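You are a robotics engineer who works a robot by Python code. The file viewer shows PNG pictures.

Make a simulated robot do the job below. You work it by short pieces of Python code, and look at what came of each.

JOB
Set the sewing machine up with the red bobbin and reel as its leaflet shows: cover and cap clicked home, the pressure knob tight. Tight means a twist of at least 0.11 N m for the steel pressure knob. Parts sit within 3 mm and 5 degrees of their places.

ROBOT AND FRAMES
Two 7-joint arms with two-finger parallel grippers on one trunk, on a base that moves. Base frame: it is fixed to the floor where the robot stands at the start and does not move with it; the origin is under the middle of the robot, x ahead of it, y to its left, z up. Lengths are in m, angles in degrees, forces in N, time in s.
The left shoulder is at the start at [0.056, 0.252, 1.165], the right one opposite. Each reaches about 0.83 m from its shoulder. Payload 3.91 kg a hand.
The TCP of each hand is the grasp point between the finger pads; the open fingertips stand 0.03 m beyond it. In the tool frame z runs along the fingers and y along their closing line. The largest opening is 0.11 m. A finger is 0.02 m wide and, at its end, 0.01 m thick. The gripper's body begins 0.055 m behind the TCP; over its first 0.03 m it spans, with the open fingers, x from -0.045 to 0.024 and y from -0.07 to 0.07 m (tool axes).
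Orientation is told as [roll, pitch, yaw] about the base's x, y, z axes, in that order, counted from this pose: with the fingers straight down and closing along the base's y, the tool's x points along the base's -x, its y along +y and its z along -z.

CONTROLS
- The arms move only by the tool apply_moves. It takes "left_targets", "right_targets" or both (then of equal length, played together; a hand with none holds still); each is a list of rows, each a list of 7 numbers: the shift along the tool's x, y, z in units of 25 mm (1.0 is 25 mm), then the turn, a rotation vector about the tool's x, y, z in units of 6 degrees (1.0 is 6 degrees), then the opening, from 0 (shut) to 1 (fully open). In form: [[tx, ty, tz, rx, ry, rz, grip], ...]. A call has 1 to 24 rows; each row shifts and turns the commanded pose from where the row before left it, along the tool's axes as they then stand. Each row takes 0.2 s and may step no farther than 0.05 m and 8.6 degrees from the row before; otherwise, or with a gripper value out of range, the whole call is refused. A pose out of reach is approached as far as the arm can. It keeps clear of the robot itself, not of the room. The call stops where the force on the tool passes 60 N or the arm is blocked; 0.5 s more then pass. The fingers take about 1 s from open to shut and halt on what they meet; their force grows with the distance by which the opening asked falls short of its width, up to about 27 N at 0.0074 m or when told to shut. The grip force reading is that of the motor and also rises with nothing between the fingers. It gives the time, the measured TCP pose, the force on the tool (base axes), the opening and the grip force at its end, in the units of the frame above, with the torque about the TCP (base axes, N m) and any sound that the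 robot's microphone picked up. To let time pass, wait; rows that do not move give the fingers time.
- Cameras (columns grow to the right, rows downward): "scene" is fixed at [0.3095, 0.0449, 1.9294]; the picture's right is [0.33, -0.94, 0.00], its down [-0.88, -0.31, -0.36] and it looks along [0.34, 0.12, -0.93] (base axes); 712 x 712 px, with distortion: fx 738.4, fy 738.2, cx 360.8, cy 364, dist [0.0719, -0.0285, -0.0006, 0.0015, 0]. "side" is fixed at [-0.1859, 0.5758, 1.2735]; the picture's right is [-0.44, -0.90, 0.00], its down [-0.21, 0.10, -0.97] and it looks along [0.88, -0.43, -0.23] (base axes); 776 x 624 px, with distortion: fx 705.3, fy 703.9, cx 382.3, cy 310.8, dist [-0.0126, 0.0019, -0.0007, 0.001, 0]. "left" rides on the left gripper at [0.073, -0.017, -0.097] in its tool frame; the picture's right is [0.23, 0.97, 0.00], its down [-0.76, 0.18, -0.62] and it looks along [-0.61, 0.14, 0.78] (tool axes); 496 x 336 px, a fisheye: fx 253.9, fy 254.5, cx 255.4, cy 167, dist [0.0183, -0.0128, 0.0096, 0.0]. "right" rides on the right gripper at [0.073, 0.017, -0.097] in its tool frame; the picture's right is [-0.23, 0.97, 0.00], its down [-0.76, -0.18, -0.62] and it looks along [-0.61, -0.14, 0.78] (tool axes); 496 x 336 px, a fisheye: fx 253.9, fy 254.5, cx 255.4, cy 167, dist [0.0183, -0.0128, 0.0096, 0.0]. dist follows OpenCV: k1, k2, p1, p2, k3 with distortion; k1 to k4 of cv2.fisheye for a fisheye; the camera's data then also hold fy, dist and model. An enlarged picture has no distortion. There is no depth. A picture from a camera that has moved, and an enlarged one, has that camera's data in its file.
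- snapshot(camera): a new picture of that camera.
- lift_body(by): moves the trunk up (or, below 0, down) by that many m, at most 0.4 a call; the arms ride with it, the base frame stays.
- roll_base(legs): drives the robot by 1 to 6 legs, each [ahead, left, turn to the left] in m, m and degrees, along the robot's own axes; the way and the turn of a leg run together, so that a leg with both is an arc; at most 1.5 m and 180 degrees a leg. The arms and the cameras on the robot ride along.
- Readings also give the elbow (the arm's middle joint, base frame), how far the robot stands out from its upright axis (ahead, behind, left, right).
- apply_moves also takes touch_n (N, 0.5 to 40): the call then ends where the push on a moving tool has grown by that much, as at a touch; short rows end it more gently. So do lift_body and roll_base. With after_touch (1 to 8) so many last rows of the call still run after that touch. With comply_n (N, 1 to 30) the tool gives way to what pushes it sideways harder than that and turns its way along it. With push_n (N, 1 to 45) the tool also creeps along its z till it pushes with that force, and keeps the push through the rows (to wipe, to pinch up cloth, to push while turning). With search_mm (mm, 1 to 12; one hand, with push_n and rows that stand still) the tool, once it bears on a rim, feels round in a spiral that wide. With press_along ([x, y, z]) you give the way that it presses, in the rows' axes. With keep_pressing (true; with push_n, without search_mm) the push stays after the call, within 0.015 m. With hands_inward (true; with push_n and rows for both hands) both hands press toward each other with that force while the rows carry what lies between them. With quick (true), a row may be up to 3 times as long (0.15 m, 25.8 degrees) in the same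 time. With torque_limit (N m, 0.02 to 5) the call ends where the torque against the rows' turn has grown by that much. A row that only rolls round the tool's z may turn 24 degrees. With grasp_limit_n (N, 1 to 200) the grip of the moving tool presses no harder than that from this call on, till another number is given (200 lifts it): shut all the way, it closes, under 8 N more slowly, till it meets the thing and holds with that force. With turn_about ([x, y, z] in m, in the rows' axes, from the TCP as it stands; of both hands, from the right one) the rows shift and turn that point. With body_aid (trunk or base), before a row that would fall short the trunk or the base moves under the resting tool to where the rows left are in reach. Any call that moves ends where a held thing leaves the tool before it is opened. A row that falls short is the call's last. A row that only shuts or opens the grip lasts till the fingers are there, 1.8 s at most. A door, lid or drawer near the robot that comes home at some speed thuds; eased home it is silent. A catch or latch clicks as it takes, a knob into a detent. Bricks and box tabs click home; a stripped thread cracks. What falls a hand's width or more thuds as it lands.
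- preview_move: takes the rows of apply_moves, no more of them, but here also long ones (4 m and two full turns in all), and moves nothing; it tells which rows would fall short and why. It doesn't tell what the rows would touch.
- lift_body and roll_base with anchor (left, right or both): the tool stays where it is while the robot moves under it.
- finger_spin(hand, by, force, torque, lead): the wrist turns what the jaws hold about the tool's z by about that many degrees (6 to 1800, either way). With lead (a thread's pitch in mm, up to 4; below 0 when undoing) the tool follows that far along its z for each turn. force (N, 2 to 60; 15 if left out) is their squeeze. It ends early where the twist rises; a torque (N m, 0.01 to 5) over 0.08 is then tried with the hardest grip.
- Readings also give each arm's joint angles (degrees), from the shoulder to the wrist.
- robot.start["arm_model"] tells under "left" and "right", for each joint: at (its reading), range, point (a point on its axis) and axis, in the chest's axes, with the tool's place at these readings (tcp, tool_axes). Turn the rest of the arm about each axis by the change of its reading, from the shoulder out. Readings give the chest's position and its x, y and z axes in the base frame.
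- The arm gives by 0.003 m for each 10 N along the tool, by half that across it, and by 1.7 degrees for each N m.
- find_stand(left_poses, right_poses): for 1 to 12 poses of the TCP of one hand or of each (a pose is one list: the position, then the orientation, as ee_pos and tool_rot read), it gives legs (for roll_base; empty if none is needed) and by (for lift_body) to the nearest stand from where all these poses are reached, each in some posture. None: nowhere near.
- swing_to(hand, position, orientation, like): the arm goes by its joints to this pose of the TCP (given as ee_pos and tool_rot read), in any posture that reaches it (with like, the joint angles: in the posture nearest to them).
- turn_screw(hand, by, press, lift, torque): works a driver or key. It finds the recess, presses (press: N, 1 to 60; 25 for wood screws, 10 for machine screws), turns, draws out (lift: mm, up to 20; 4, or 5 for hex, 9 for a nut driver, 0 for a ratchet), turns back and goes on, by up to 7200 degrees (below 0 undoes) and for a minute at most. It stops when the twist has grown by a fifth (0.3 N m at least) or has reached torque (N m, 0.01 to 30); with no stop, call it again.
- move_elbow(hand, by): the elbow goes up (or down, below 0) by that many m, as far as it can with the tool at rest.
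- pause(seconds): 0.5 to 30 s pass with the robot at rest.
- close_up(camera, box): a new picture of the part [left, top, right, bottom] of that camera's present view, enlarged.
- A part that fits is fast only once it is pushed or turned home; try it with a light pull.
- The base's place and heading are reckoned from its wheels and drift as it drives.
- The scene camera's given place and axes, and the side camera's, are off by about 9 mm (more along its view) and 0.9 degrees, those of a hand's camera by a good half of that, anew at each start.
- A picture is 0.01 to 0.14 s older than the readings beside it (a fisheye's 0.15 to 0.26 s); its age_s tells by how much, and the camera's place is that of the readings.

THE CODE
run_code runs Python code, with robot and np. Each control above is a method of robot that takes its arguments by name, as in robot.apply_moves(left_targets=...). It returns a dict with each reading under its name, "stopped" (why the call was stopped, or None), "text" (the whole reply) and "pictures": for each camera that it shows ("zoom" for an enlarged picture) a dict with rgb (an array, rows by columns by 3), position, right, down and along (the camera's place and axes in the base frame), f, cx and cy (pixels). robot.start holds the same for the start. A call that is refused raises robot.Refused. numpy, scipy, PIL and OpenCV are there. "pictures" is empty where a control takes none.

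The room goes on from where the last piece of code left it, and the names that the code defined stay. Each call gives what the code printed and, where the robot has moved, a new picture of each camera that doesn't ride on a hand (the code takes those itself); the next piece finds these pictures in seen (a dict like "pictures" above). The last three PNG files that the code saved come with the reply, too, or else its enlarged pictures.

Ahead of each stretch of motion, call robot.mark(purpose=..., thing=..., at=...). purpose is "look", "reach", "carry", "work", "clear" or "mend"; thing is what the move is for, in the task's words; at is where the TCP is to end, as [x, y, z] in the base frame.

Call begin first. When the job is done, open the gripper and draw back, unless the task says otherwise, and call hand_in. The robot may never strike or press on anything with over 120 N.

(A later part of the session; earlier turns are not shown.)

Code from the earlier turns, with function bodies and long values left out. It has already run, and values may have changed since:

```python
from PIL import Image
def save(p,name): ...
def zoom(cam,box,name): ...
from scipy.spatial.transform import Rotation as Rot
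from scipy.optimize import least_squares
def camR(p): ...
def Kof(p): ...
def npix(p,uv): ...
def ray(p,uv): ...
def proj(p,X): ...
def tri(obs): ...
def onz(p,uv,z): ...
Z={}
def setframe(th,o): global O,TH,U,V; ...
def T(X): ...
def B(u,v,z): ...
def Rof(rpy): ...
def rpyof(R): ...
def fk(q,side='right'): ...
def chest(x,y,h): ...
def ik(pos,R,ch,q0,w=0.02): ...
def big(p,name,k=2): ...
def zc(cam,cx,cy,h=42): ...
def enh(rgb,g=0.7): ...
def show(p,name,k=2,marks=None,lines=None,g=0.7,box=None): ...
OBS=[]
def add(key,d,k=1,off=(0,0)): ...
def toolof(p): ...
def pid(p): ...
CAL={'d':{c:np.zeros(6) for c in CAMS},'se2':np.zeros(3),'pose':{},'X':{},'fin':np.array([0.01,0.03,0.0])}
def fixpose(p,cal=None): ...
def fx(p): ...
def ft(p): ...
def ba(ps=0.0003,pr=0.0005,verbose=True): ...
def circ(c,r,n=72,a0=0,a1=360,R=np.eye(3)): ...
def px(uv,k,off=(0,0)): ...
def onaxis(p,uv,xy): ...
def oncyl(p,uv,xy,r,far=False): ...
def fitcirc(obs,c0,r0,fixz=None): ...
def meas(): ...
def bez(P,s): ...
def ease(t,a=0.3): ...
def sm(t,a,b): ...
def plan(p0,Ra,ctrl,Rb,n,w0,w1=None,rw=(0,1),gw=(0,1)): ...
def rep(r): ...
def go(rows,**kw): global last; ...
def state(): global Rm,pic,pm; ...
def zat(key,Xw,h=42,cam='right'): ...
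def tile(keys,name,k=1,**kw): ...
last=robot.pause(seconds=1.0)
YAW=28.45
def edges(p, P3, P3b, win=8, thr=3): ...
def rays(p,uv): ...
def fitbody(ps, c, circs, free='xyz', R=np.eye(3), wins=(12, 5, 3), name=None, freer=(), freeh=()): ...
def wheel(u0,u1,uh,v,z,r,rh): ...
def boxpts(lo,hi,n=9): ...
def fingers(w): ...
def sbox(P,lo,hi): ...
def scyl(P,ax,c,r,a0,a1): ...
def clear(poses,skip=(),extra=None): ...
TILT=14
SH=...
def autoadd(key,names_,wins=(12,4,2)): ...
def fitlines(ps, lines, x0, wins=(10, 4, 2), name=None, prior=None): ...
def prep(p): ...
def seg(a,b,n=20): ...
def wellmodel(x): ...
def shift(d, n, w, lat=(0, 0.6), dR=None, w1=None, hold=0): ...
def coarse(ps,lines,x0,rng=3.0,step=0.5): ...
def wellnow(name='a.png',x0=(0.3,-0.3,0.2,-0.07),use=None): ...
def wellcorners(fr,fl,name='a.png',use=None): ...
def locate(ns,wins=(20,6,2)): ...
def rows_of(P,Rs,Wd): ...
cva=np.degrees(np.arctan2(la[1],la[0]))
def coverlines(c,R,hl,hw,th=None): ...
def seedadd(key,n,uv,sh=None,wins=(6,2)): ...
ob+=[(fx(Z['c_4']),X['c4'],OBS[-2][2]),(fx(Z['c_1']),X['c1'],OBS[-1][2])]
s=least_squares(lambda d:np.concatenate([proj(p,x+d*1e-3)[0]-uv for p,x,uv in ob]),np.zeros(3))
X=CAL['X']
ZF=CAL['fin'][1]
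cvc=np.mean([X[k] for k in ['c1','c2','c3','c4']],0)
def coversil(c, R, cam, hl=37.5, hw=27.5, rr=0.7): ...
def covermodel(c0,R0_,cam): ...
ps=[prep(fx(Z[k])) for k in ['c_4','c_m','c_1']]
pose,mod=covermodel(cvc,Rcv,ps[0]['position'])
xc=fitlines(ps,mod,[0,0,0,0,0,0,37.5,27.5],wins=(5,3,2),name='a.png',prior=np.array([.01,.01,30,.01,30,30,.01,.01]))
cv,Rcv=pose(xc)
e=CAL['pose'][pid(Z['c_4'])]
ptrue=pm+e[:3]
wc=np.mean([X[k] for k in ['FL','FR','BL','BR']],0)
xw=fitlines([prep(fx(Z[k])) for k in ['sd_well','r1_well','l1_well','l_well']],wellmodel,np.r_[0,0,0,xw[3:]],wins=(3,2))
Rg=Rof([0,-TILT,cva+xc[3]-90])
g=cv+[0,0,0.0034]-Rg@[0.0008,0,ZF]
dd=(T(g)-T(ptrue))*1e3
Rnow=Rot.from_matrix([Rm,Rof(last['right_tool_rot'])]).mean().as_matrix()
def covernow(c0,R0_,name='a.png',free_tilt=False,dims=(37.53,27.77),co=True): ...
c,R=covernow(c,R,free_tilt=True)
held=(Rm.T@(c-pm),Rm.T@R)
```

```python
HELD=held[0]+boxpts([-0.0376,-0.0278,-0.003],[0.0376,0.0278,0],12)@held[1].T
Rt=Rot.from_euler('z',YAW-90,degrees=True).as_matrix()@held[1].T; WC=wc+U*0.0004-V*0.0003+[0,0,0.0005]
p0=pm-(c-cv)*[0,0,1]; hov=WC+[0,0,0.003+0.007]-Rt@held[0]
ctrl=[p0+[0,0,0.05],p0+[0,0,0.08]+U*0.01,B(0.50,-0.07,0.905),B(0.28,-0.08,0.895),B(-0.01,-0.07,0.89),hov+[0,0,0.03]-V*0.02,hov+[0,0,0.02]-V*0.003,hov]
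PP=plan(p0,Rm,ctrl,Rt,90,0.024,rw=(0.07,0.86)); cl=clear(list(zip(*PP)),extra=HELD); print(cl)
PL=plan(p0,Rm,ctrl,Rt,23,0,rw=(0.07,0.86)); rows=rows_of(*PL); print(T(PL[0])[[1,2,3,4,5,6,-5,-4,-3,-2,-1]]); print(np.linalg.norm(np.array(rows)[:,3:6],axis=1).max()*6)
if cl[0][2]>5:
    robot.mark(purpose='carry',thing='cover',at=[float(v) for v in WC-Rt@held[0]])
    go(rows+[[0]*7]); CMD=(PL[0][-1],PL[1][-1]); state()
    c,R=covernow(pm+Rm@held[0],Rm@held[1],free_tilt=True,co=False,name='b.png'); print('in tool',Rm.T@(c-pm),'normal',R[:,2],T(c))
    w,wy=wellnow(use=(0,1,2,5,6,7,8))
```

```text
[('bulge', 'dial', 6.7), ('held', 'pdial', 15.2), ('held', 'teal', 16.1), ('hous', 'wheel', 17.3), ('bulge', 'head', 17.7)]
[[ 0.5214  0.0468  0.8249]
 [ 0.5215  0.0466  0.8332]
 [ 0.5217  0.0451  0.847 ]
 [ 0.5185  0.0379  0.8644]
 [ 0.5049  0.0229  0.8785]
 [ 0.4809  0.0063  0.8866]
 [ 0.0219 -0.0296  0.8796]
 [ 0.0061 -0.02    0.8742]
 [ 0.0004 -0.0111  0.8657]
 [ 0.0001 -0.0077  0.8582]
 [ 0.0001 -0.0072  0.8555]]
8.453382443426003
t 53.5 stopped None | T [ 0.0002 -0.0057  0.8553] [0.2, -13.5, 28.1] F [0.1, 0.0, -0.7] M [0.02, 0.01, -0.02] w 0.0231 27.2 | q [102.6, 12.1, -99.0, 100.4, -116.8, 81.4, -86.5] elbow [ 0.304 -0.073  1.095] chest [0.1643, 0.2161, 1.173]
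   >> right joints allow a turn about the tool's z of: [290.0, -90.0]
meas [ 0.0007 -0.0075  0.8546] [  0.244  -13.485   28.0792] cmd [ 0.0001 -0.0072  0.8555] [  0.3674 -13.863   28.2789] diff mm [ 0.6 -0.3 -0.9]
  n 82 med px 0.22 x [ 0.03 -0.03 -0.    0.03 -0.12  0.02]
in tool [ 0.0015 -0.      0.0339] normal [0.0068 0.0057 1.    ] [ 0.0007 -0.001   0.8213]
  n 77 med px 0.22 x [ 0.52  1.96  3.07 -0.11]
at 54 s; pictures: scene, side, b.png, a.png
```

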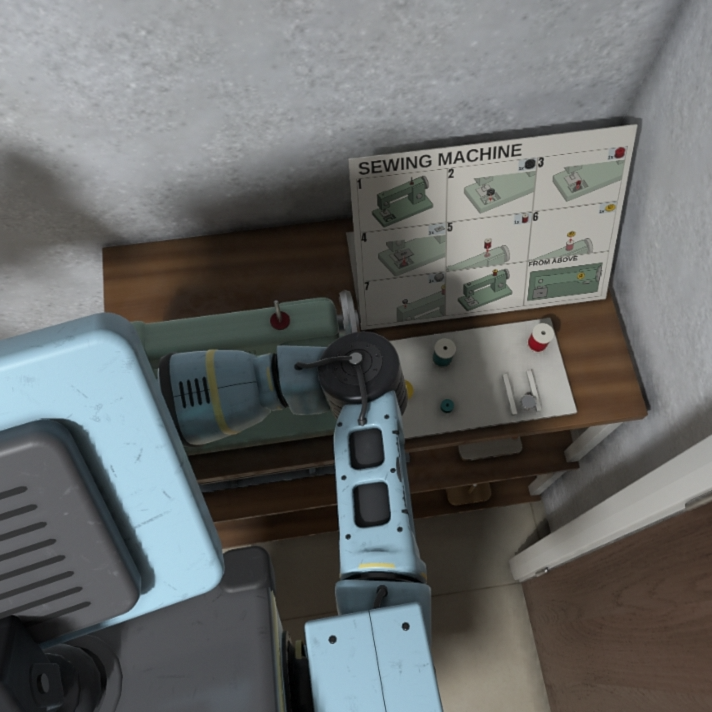

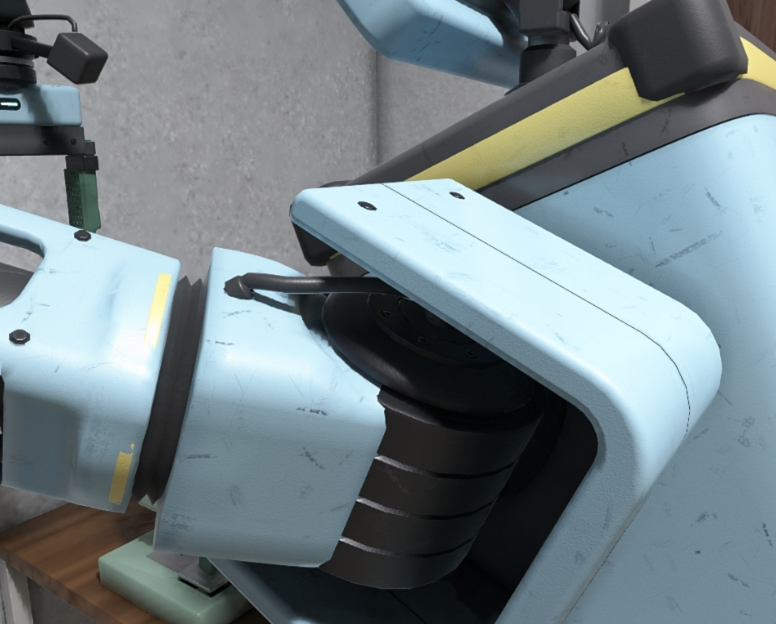

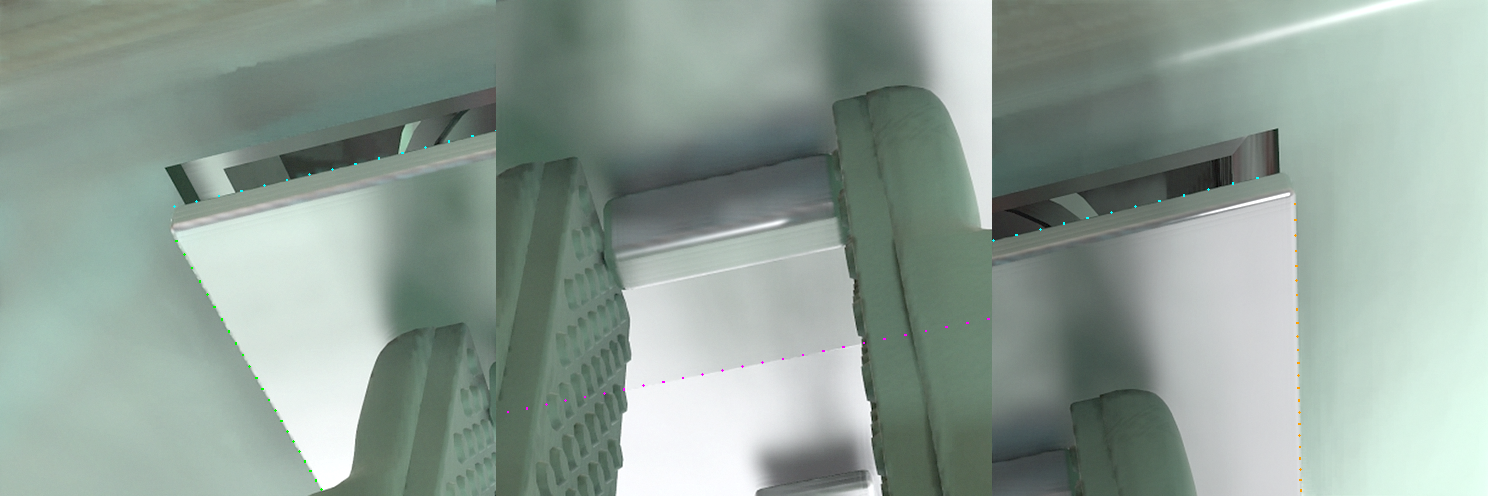

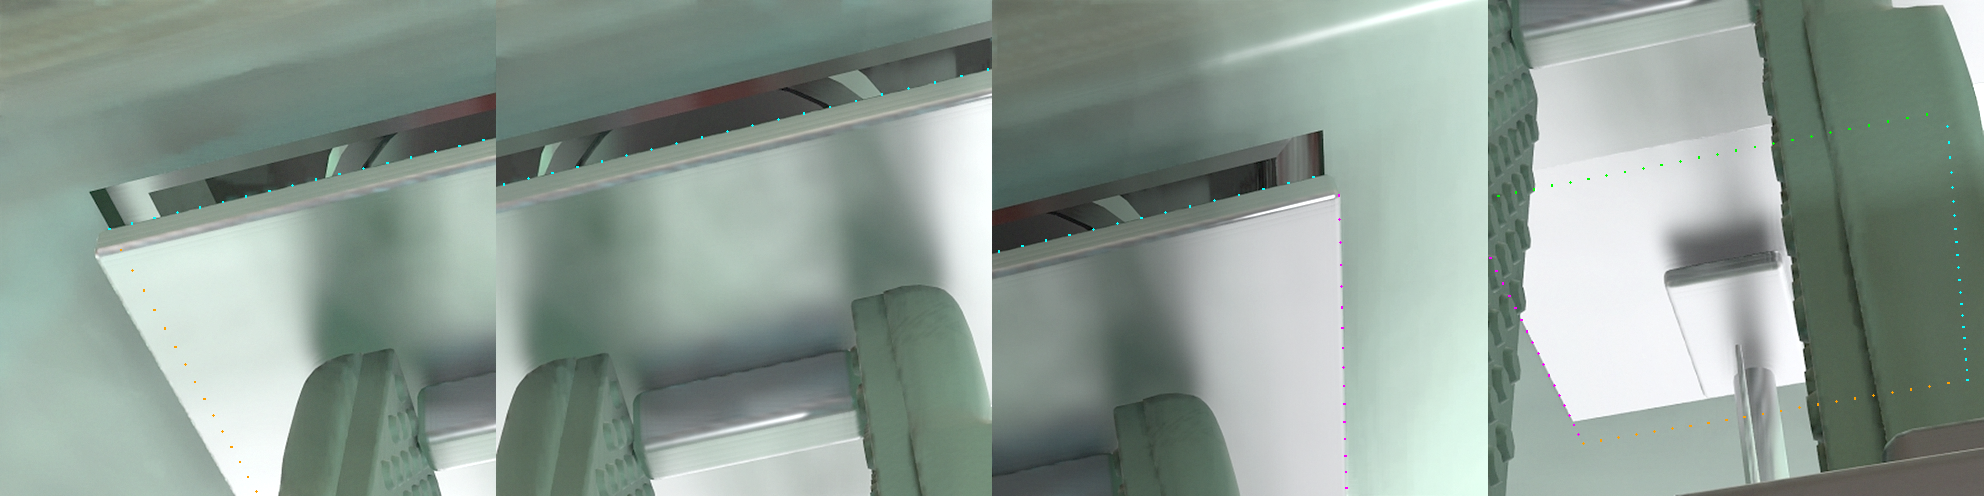

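```python
def rel(c,R,w,wy):
    yc=np.degrees(np.arctan2(R[1,1],R[0,1]))-YAW
    print('need mm',((w-T(c))*1e3).round(2),'need yaw',round(wy-yc,2),'tilt u,v',np.degrees([R[:,2]@U,R[:,2]@V]).round(2))
w,wy=wellcorners((89,191),(331,130),use=(0,6,8)); rel(c,R,w,wy)
ims=[show(Z['w_FR'],None,k=8,box=[70,170,170,270]),show(Z['w_FL'],None,k=8,box=[265,115,365,215])]; Image.fromarray(np.hstack([np.array(i) for i in ims])).save('b.png')
zat('sd',wc,h=52,cam='side'); show(Z['sd'],'c.png',k=2,box=[50,180,550,520],lines=[proj(fx(Z['sd']),L) for L in wellmodel(xw)[:4]])
```

```text
[ 1.4094 -1.3417  0.8057] [ 0.0728  0.2985 -0.0703 -0.2884]
  n 61 med px 0.02 x [ 1.39 -1.29  0.66  0.01]
need mm [ 0.27 -0.44 -8.86] need yaw 0.21 tilt u,v [-0.1  0.5]
at 54 s; pictures: a.png, b.png, c.png
```

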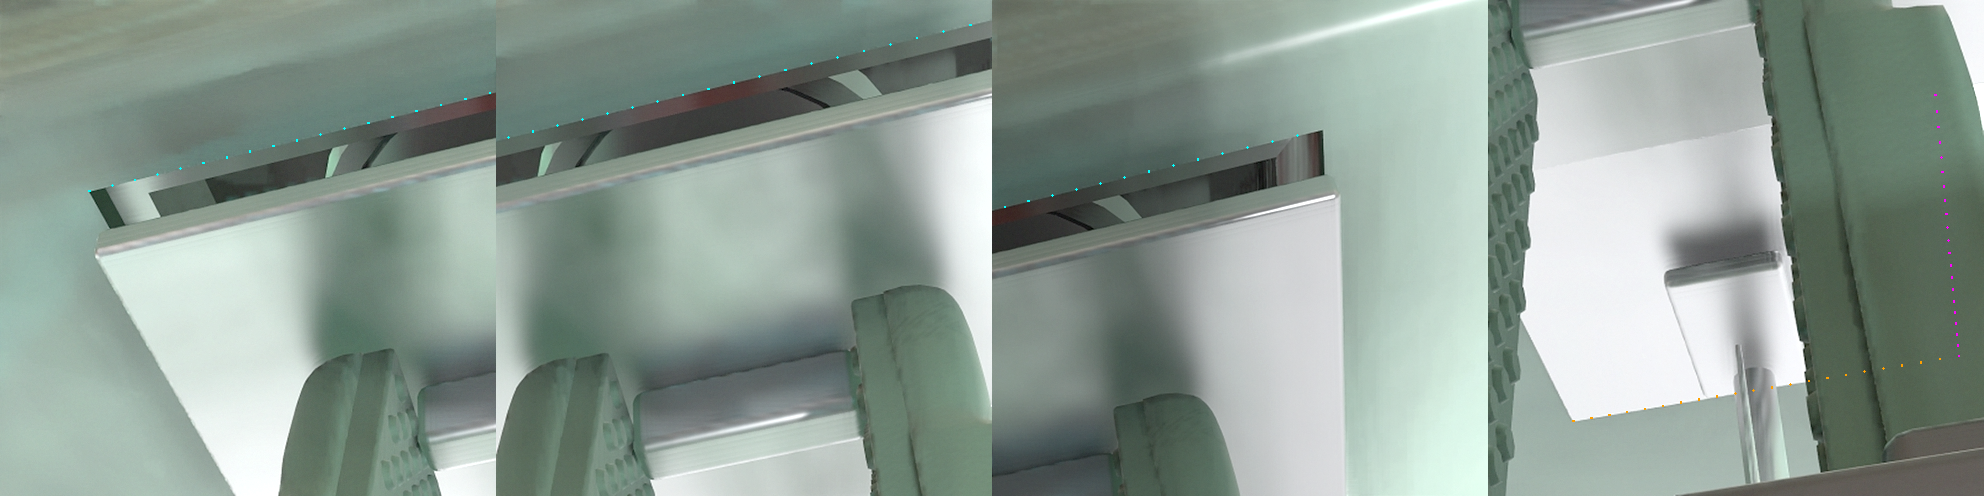

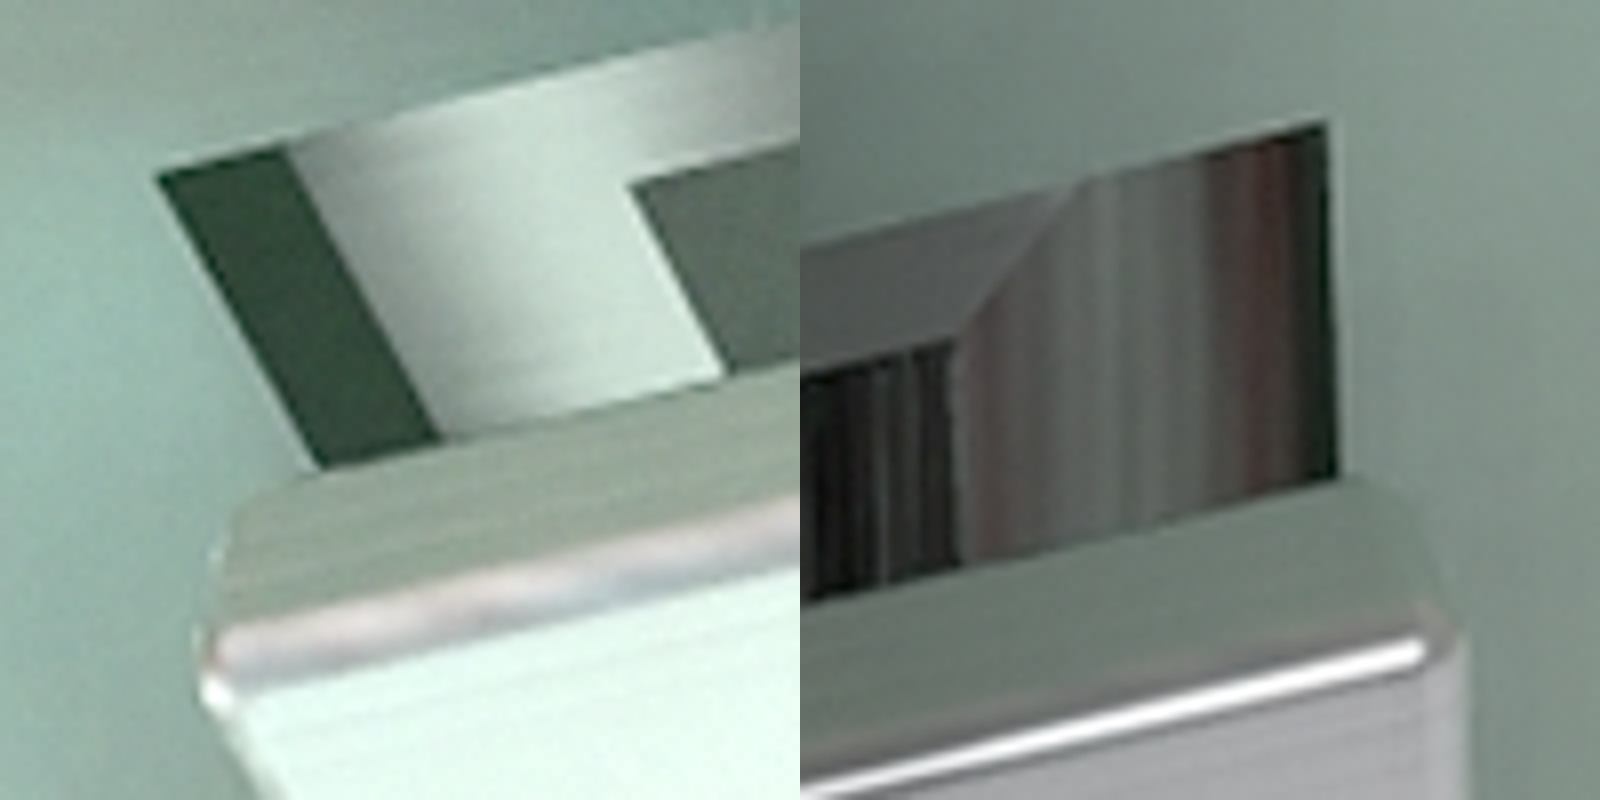

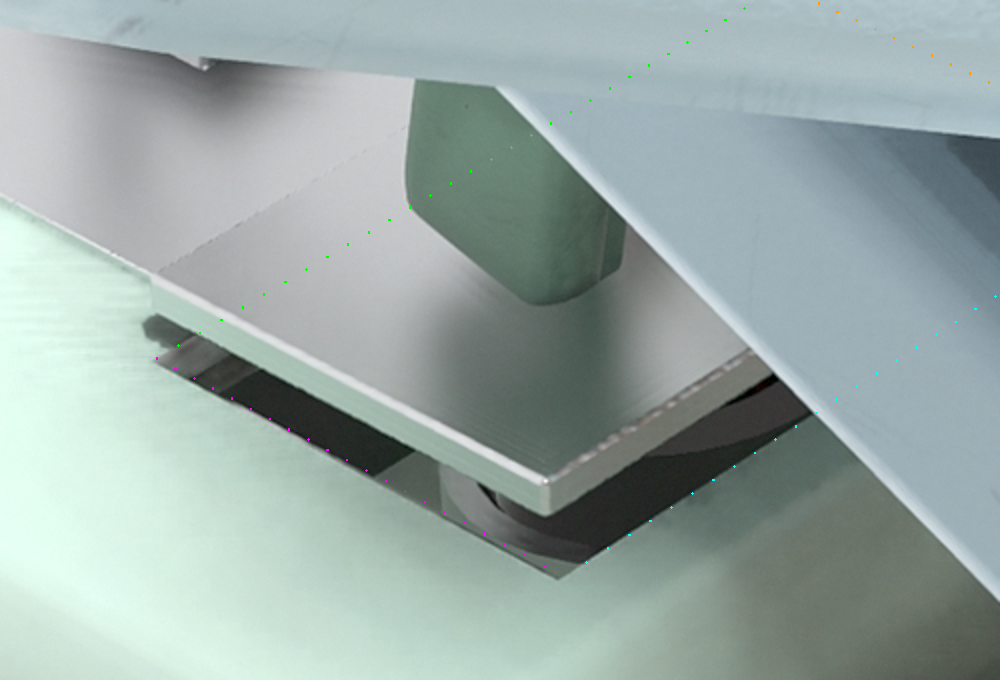

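```python
dR=Rot.from_rotvec(np.radians(0.3)*U+np.radians([0,0,0.2])).as_matrix(); print('new normal',np.degrees((dR@R[:,2])@np.array([U,V]).T))
go(shift((0.25,-0.6,-4.5),3,0,dR=dR,hold=1)); state()
c,R=pm+Rm@held[0],Rm@held[1]
def wpics():
    zat('w_FL',X['FL']+U*0.012+V*0.012); zat('w_FR',X['FR']-U*0.012+V*0.012); zat('w_np',B(0,0.06,wc[2])); zat('w_ring',wc-[0,0,0.012])
    a=proj(fx(Z['w_FR']),X['FR'])[0].round()-[45,40]; b=proj(fx(Z['w_FL']),X['FL'])[0].round()-[60,40]
    ims=[show(Z['w_FR'],None,k=8,box=[*a,*(a+100)]),show(Z['w_FL'],None,k=8,box=[*b,*(b+100)])]; Image.fromarray(np.hstack([np.array(i) for i in ims])).save('b.png')
    zat('sd',wc,h=52,cam='side'); show(Z['sd'],'c.png',k=2,box=[50,180,550,520]); return a,b
oa,ob_=wpics()
```

```text
new normal [-0.1006  0.1997]
t 54.6 stopped None | T [ 0.0014 -0.0076  0.8533] [0.3, -13.9, 28.6] F [0.0, 0.4, -1.0] M [0.01, 0.0, 0.04] w 0.0231 27.3 | q [102.2, 12.1, -99.6, 100.9, -117.8, 81.0, -86.2] elbow [ 0.302 -0.074  1.094] chest [0.1644, 0.216, 1.173]
   >> right joints allow a turn about the tool's z of: [290.0, -90.0]
meas [ 0.0008 -0.0084  0.8517] [  0.2161 -13.9929  28.5901] cmd [ 0.0001 -0.0072  0.8555] [  0.3674 -13.863   28.2789] diff mm [ 0.7 -1.2 -3.8]
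at 55 s; pictures: scene, side, b.png, c.png
```

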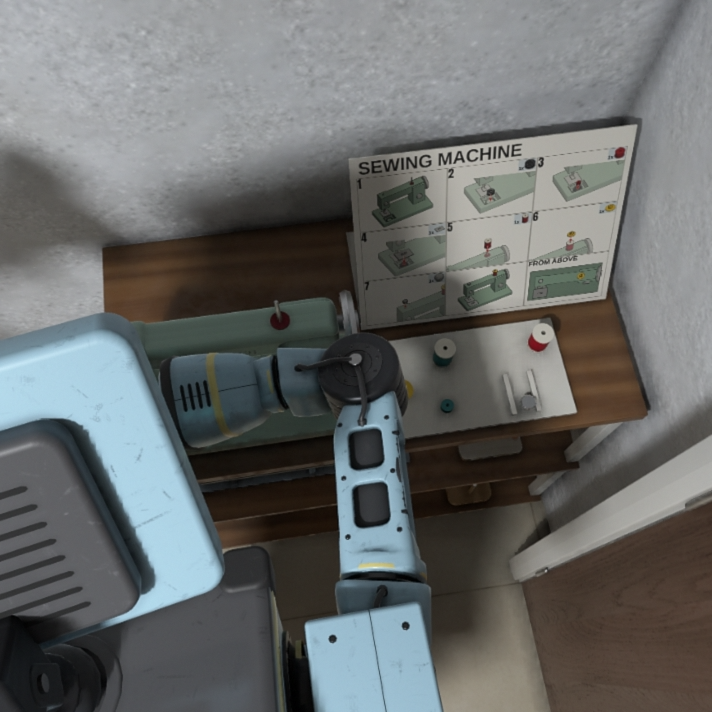

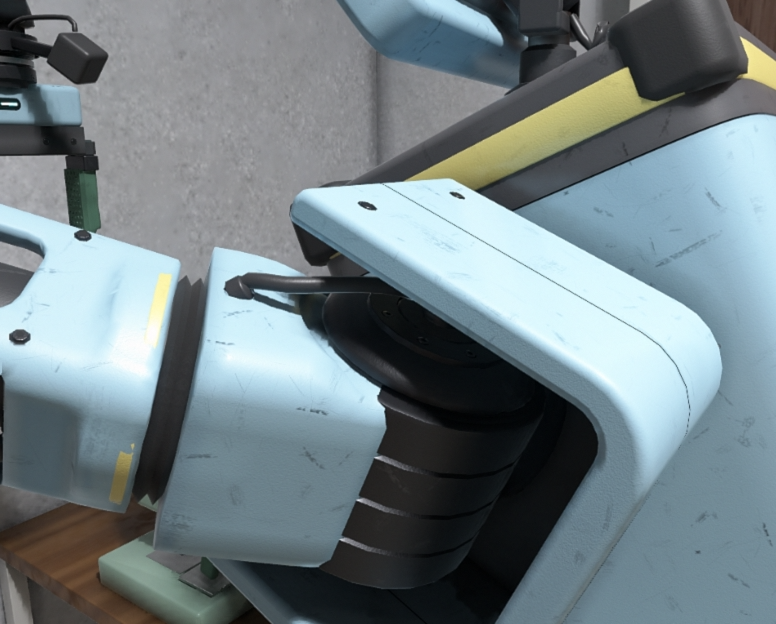

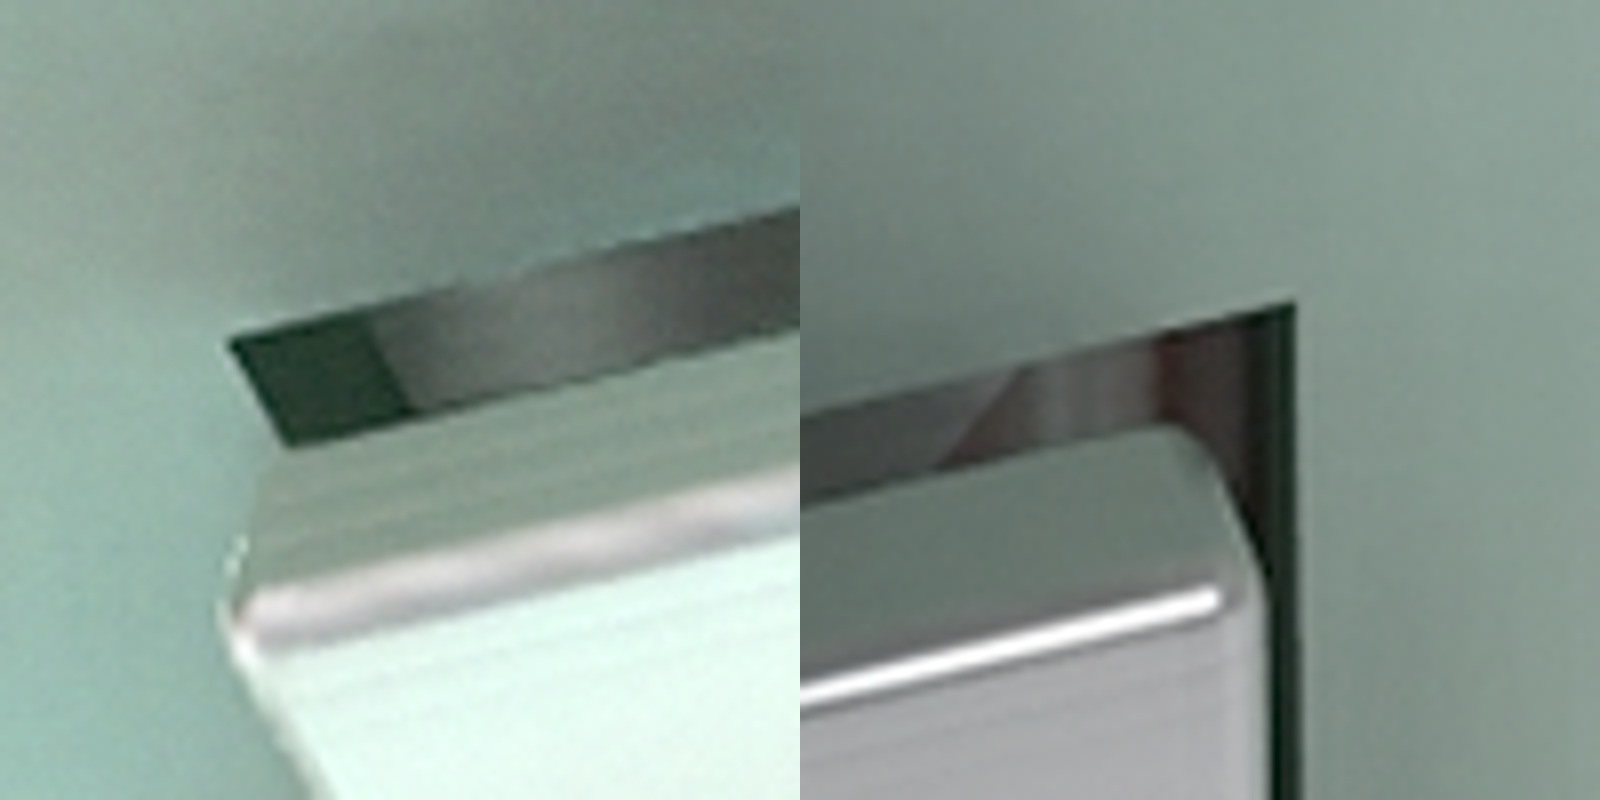

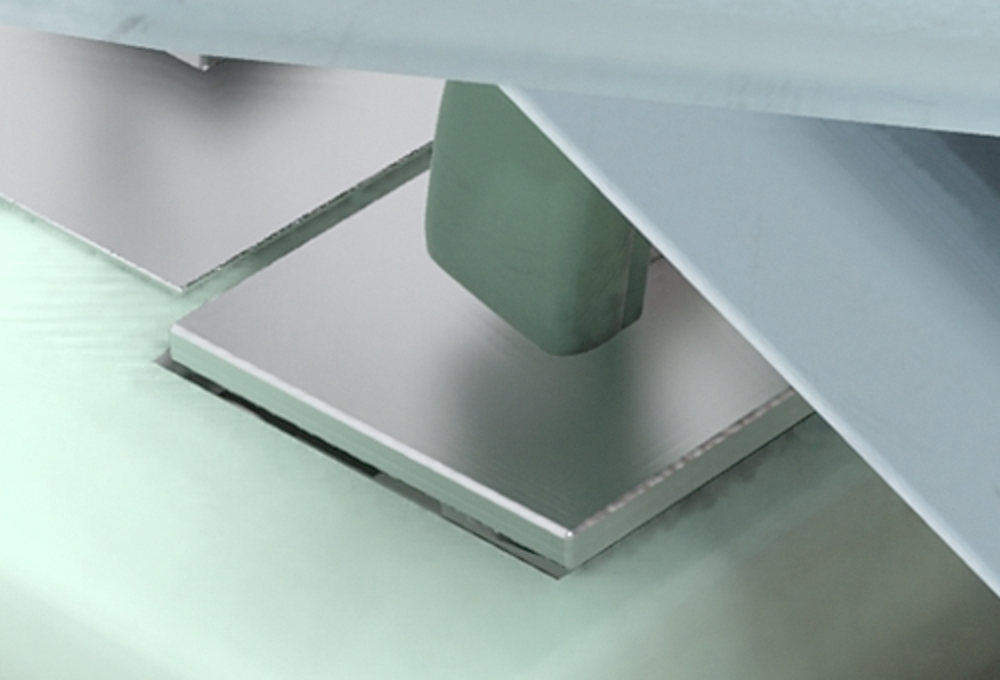

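```python
w,wy=wellcorners(px((224,341),8,oa),px((497,299),8,ob_),use=(0,6,8)); rel(c,R,w,wy)
# side camera: the cover's bottom corners against the well's corners
p=fx(Z['sd']); o=(50,180)
for h in (0.5,1.0,1.5):
    print(h,[((T(onz(p,px(a,2,o),wc[2]+h*1e-3))-T(onz(p,px(b,2,o),wc[2])))*1e3).round(2).tolist() for a,b in [((168,359),(152,361)),((569,572),(557,579))]])
```

```text
[ 0.6317 -1.2992  2.1268] [-0.0666 -0.2874  0.0642  0.2773]
  n 52 med px 0.04 x [ 0.65 -1.32  2.13  0.03]
need mm [-0.49  0.11 -4.59] need yaw -0.25 tilt u,v [-0.15 -0.13]
0.5 [[0.6, -1.59, 0.5], [0.83, -0.67, 0.5]]
1.0 [[0.14, -2.24, 1.0], [0.37, -1.25, 1.0]]
1.5 [[-0.32, -2.88, 1.5], [-0.09, -1.83, 1.5]]
at 55 s; pictures: a.png
```

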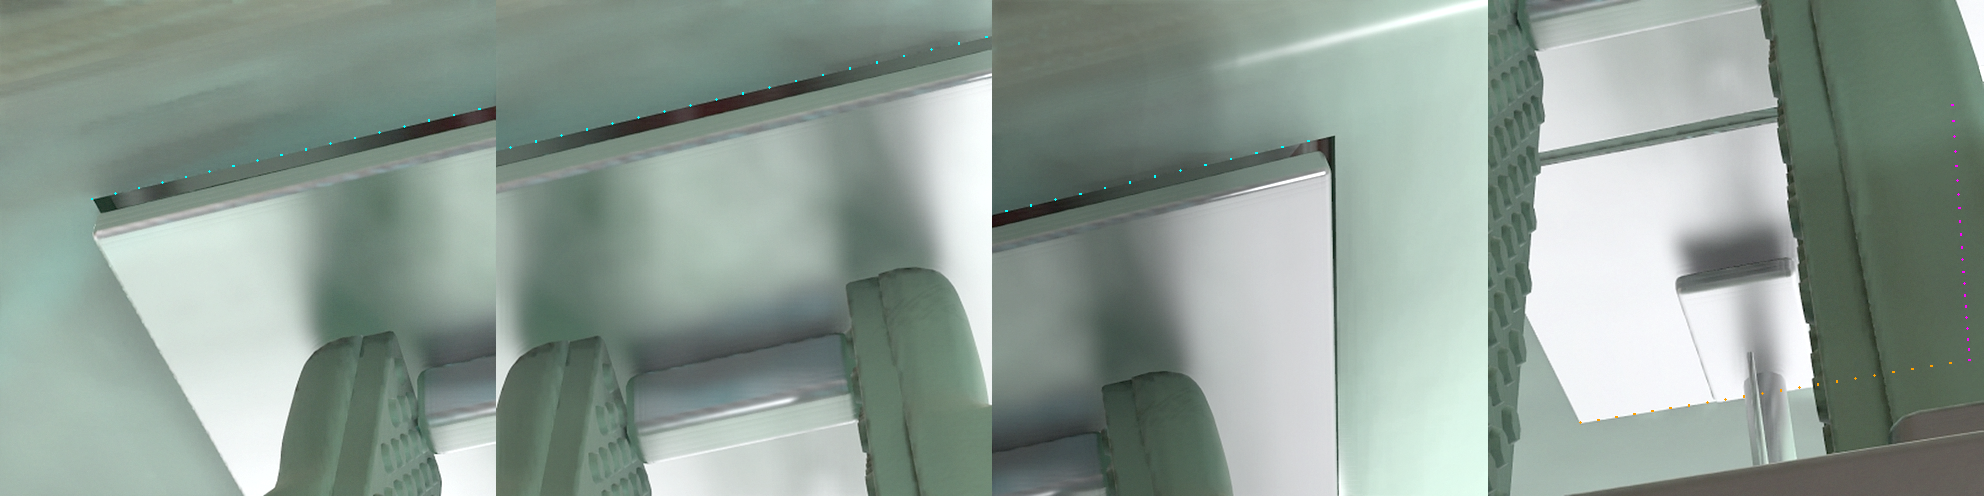

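```python
def sdpx(P): return ((proj(p,P)-np.array(o)+.5)*2-.5)
M3=np.array([U,V,[0,0,1]])*1e-3
wBL=sdpx(wc+np.array([-xw[4],xw[5],0])@M3)[0]; wFL=sdpx(wc+np.array([-xw[4],-xw[5],0])@M3)[0]; print('well pred',wBL,wFL,'seen (152,361) (557,579)')
for need,yaw,tu,tv in [((0.27,-0.44,-8.86),0.21,-0.1,0.4),((-0.49,0.11,-4.59),-0.25,-0.15,-0.13)]:
    Rr=Rot.from_rotvec(np.radians([-tv,tu,-yaw])).as_matrix()
    for nm,q,wq,seen_ in [('BL',[-37.33,27.5],wBL,(152,361)),('FL',[-37.33,-27.5],wFL,(557,579))]:
        print(nm,[(sdpx(wc+(Rr@np.r_[q,z]-need)@M3)[0]-wq+seen_).round(0).tolist() for z in (-0.25,-2.75)])
print('per mm',[(sdpx(wc+np.array([-38,-28,0])@M3+m)[0]-sdpx(wc+np.array([-38,-28,0])@M3)[0]).round(1) for m in M3])
```

```text
well pred [155.7519 362.0493] [562.409 581.138] seen (152,361) (557,579)
BL [[151.0, 277.0], [153.0, 301.0]]
FL [[546.0, 485.0], [548.0, 510.0]]
BL [[165.0, 316.0], [167.0, 341.0]]
FL [[564.0, 528.0], [566.0, 553.0]]
per mm [array([ 8.8, -5.7]), array([-7.6, -4.1]), array([ -0.7, -10. ])]
at 55 s; pictures: none, as the robot has not moved
```

```python
last=robot.pause(seconds=0.5); rep(last); state(); c,R=pm+Rm@held[0],Rm@held[1]; oa,ob_=wpics()
```

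```text
t 55.1 stopped None | T [ 0.0014 -0.0076  0.8533] [0.3, -13.9, 28.6] F [-1.2, -0.9, -1.3] M [-0.02, -0.01, 0.01] w 0.0231 27.2 | q [102.2, 12.1, -99.6, 100.9, -117.8, 81.0, -86.2] elbow [ 0.302 -0.074  1.094] chest [0.1644, 0.216, 1.1729]
meas [ 0.0008 -0.0084  0.8517] [  0.2075 -13.9797  28.6114] cmd [ 0.0001 -0.0072  0.8555] [  0.3674 -13.863   28.2789] diff mm [ 0.7 -1.2 -3.8]
at 55 s; pictures: scene, side, b.png, c.png
```

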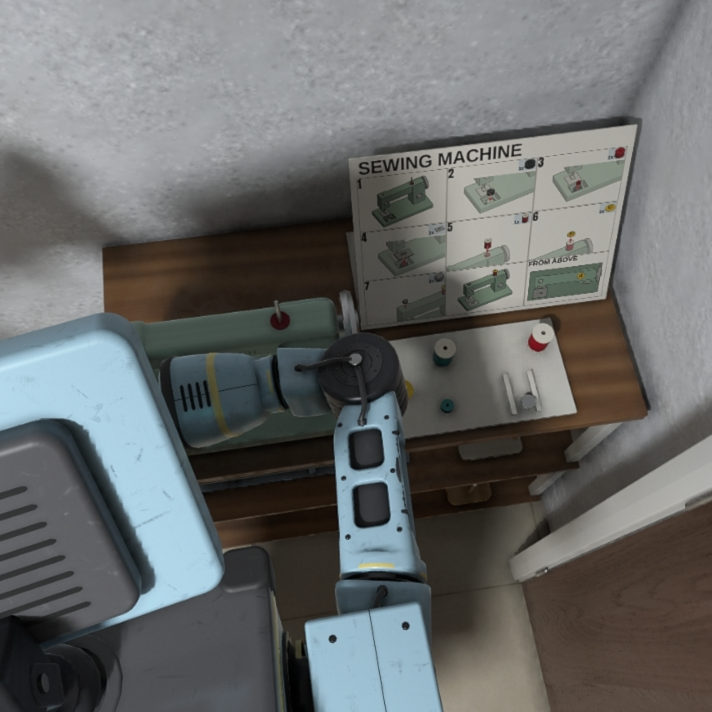

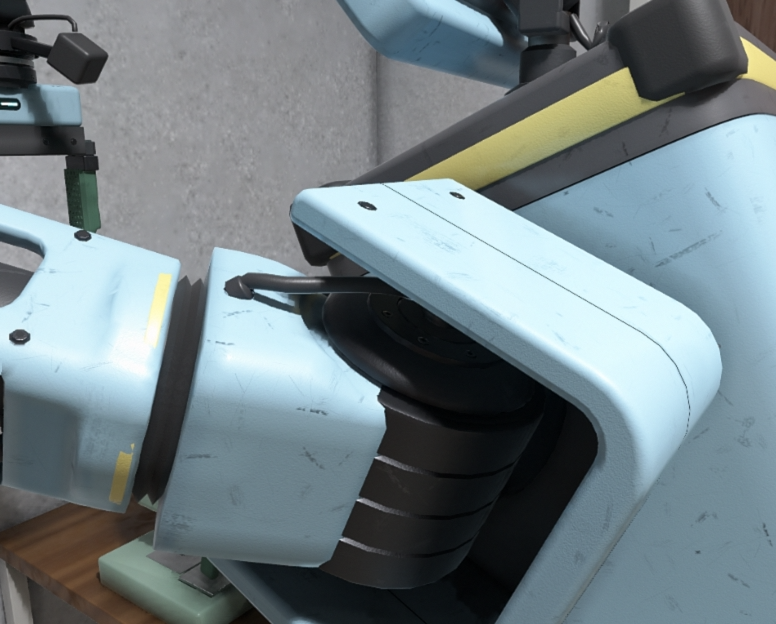

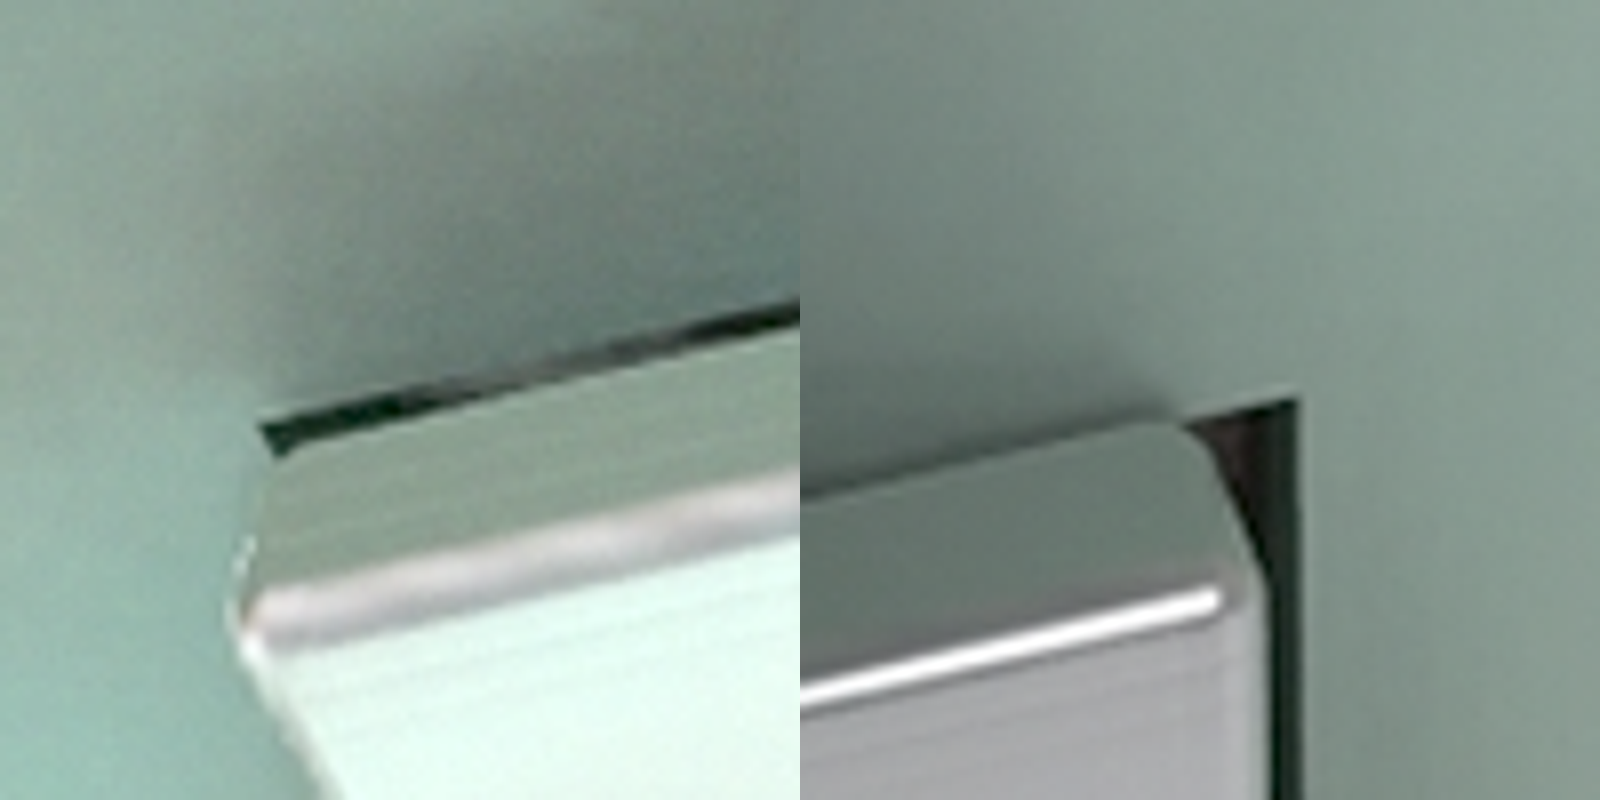

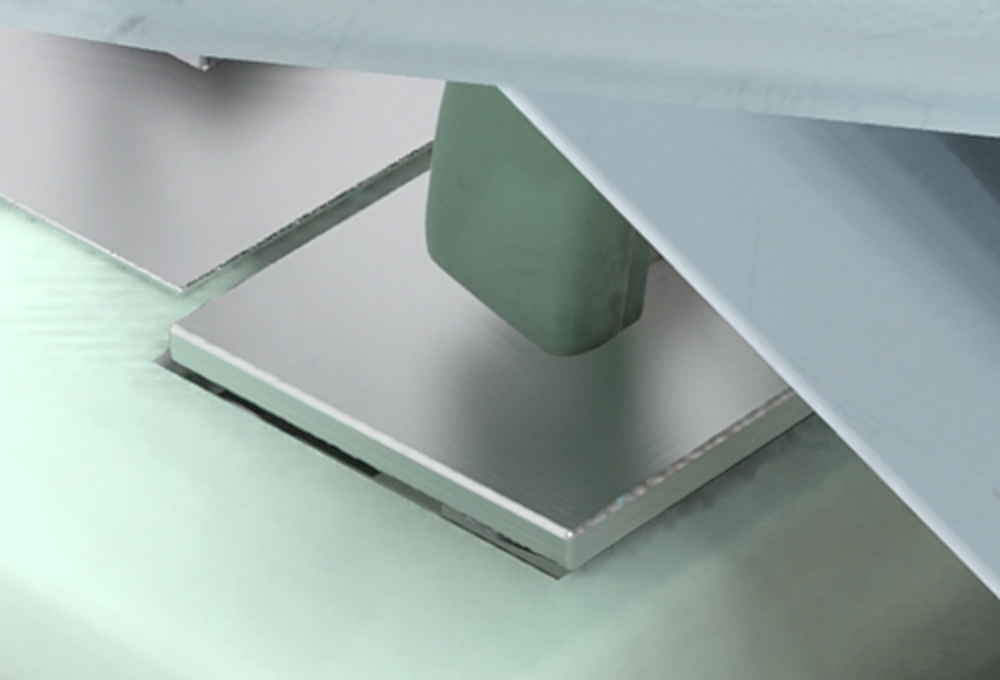

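```python
fr,fl=px((254,425),8,oa),px((499,397),8,ob_); pa_,pb_=fx(Z['w_FR']),fx(Z['w_FL'])
def cf(x):
    Rz=Rot.from_euler('z',x[3],degrees=True).as_matrix()
    return np.r_[proj(pa_,wc+(Rz@[xw[4],-xw[5],0]+x[:3])@M3)[0]-fr,proj(pb_,wc+(Rz@[-xw[4],-xw[5],0]+x[:3])@M3)[0]-fl]
s=least_squares(cf,np.zeros(4)); w=T(wc)+s.x[:3]*1e-3; rel(c,R,w,s.x[3]); need=(w-T(c))*1e3
Rr=Rot.from_rotvec(np.radians([0.13,-0.15,0.27])).as_matrix()
for nm,q,wq,seen_ in [('BL',[-37.33,27.5],wBL,(152,361)),('FL',[-37.33,-27.5],wFL,(557,579))]:
    print(nm,[(sdpx(wc+(Rr@np.r_[q,z]-need)@M3)[0]-wq+seen_).round(0).tolist() for z in (-0.25,-2.75)])
```

```text
need mm [-0.41  1.07 -4.12] need yaw -0.28 tilt u,v [-0.15 -0.12]
BL [[171.0, 325.0], [173.0, 349.0]]
FL [[571.0, 537.0], [573.0, 562.0]]
at 55 s; pictures: none, as the robot has not moved
```

```python
dR=Rot.from_rotvec(np.radians([0,0,-0.22])).as_matrix()
go(shift((-0.38,0.9,-0.6),2,0,dR=dR,hold=2)); state(); c,R=pm+Rm@held[0],Rm@held[1]; oa,ob_=wpics()
```

```text
t 56.0 stopped None | T [ 0.0002 -0.0078  0.8507] [0.3, -13.9, 28.6] F [0.3, 0.3, -1.0] M [0.0, 0.01, -0.02] w 0.0231 26.9 | q [102.2, 12.0, -99.6, 100.6, -117.8, 80.9, -86.4] elbow [ 0.305 -0.075  1.093] chest [0.1644, 0.216, 1.1729]
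   >> right joints allow a turn about the tool's z of: [290.0, -90.0]
meas [ 0.0029 -0.008   0.8507] [  0.1432 -13.9631  28.5623] cmd [ 0.0001 -0.0072  0.8555] [  0.3674 -13.863   28.2789] diff mm [ 2.8 -0.8 -4.8]
at 56 s; pictures: scene, side, b.png, c.png
```

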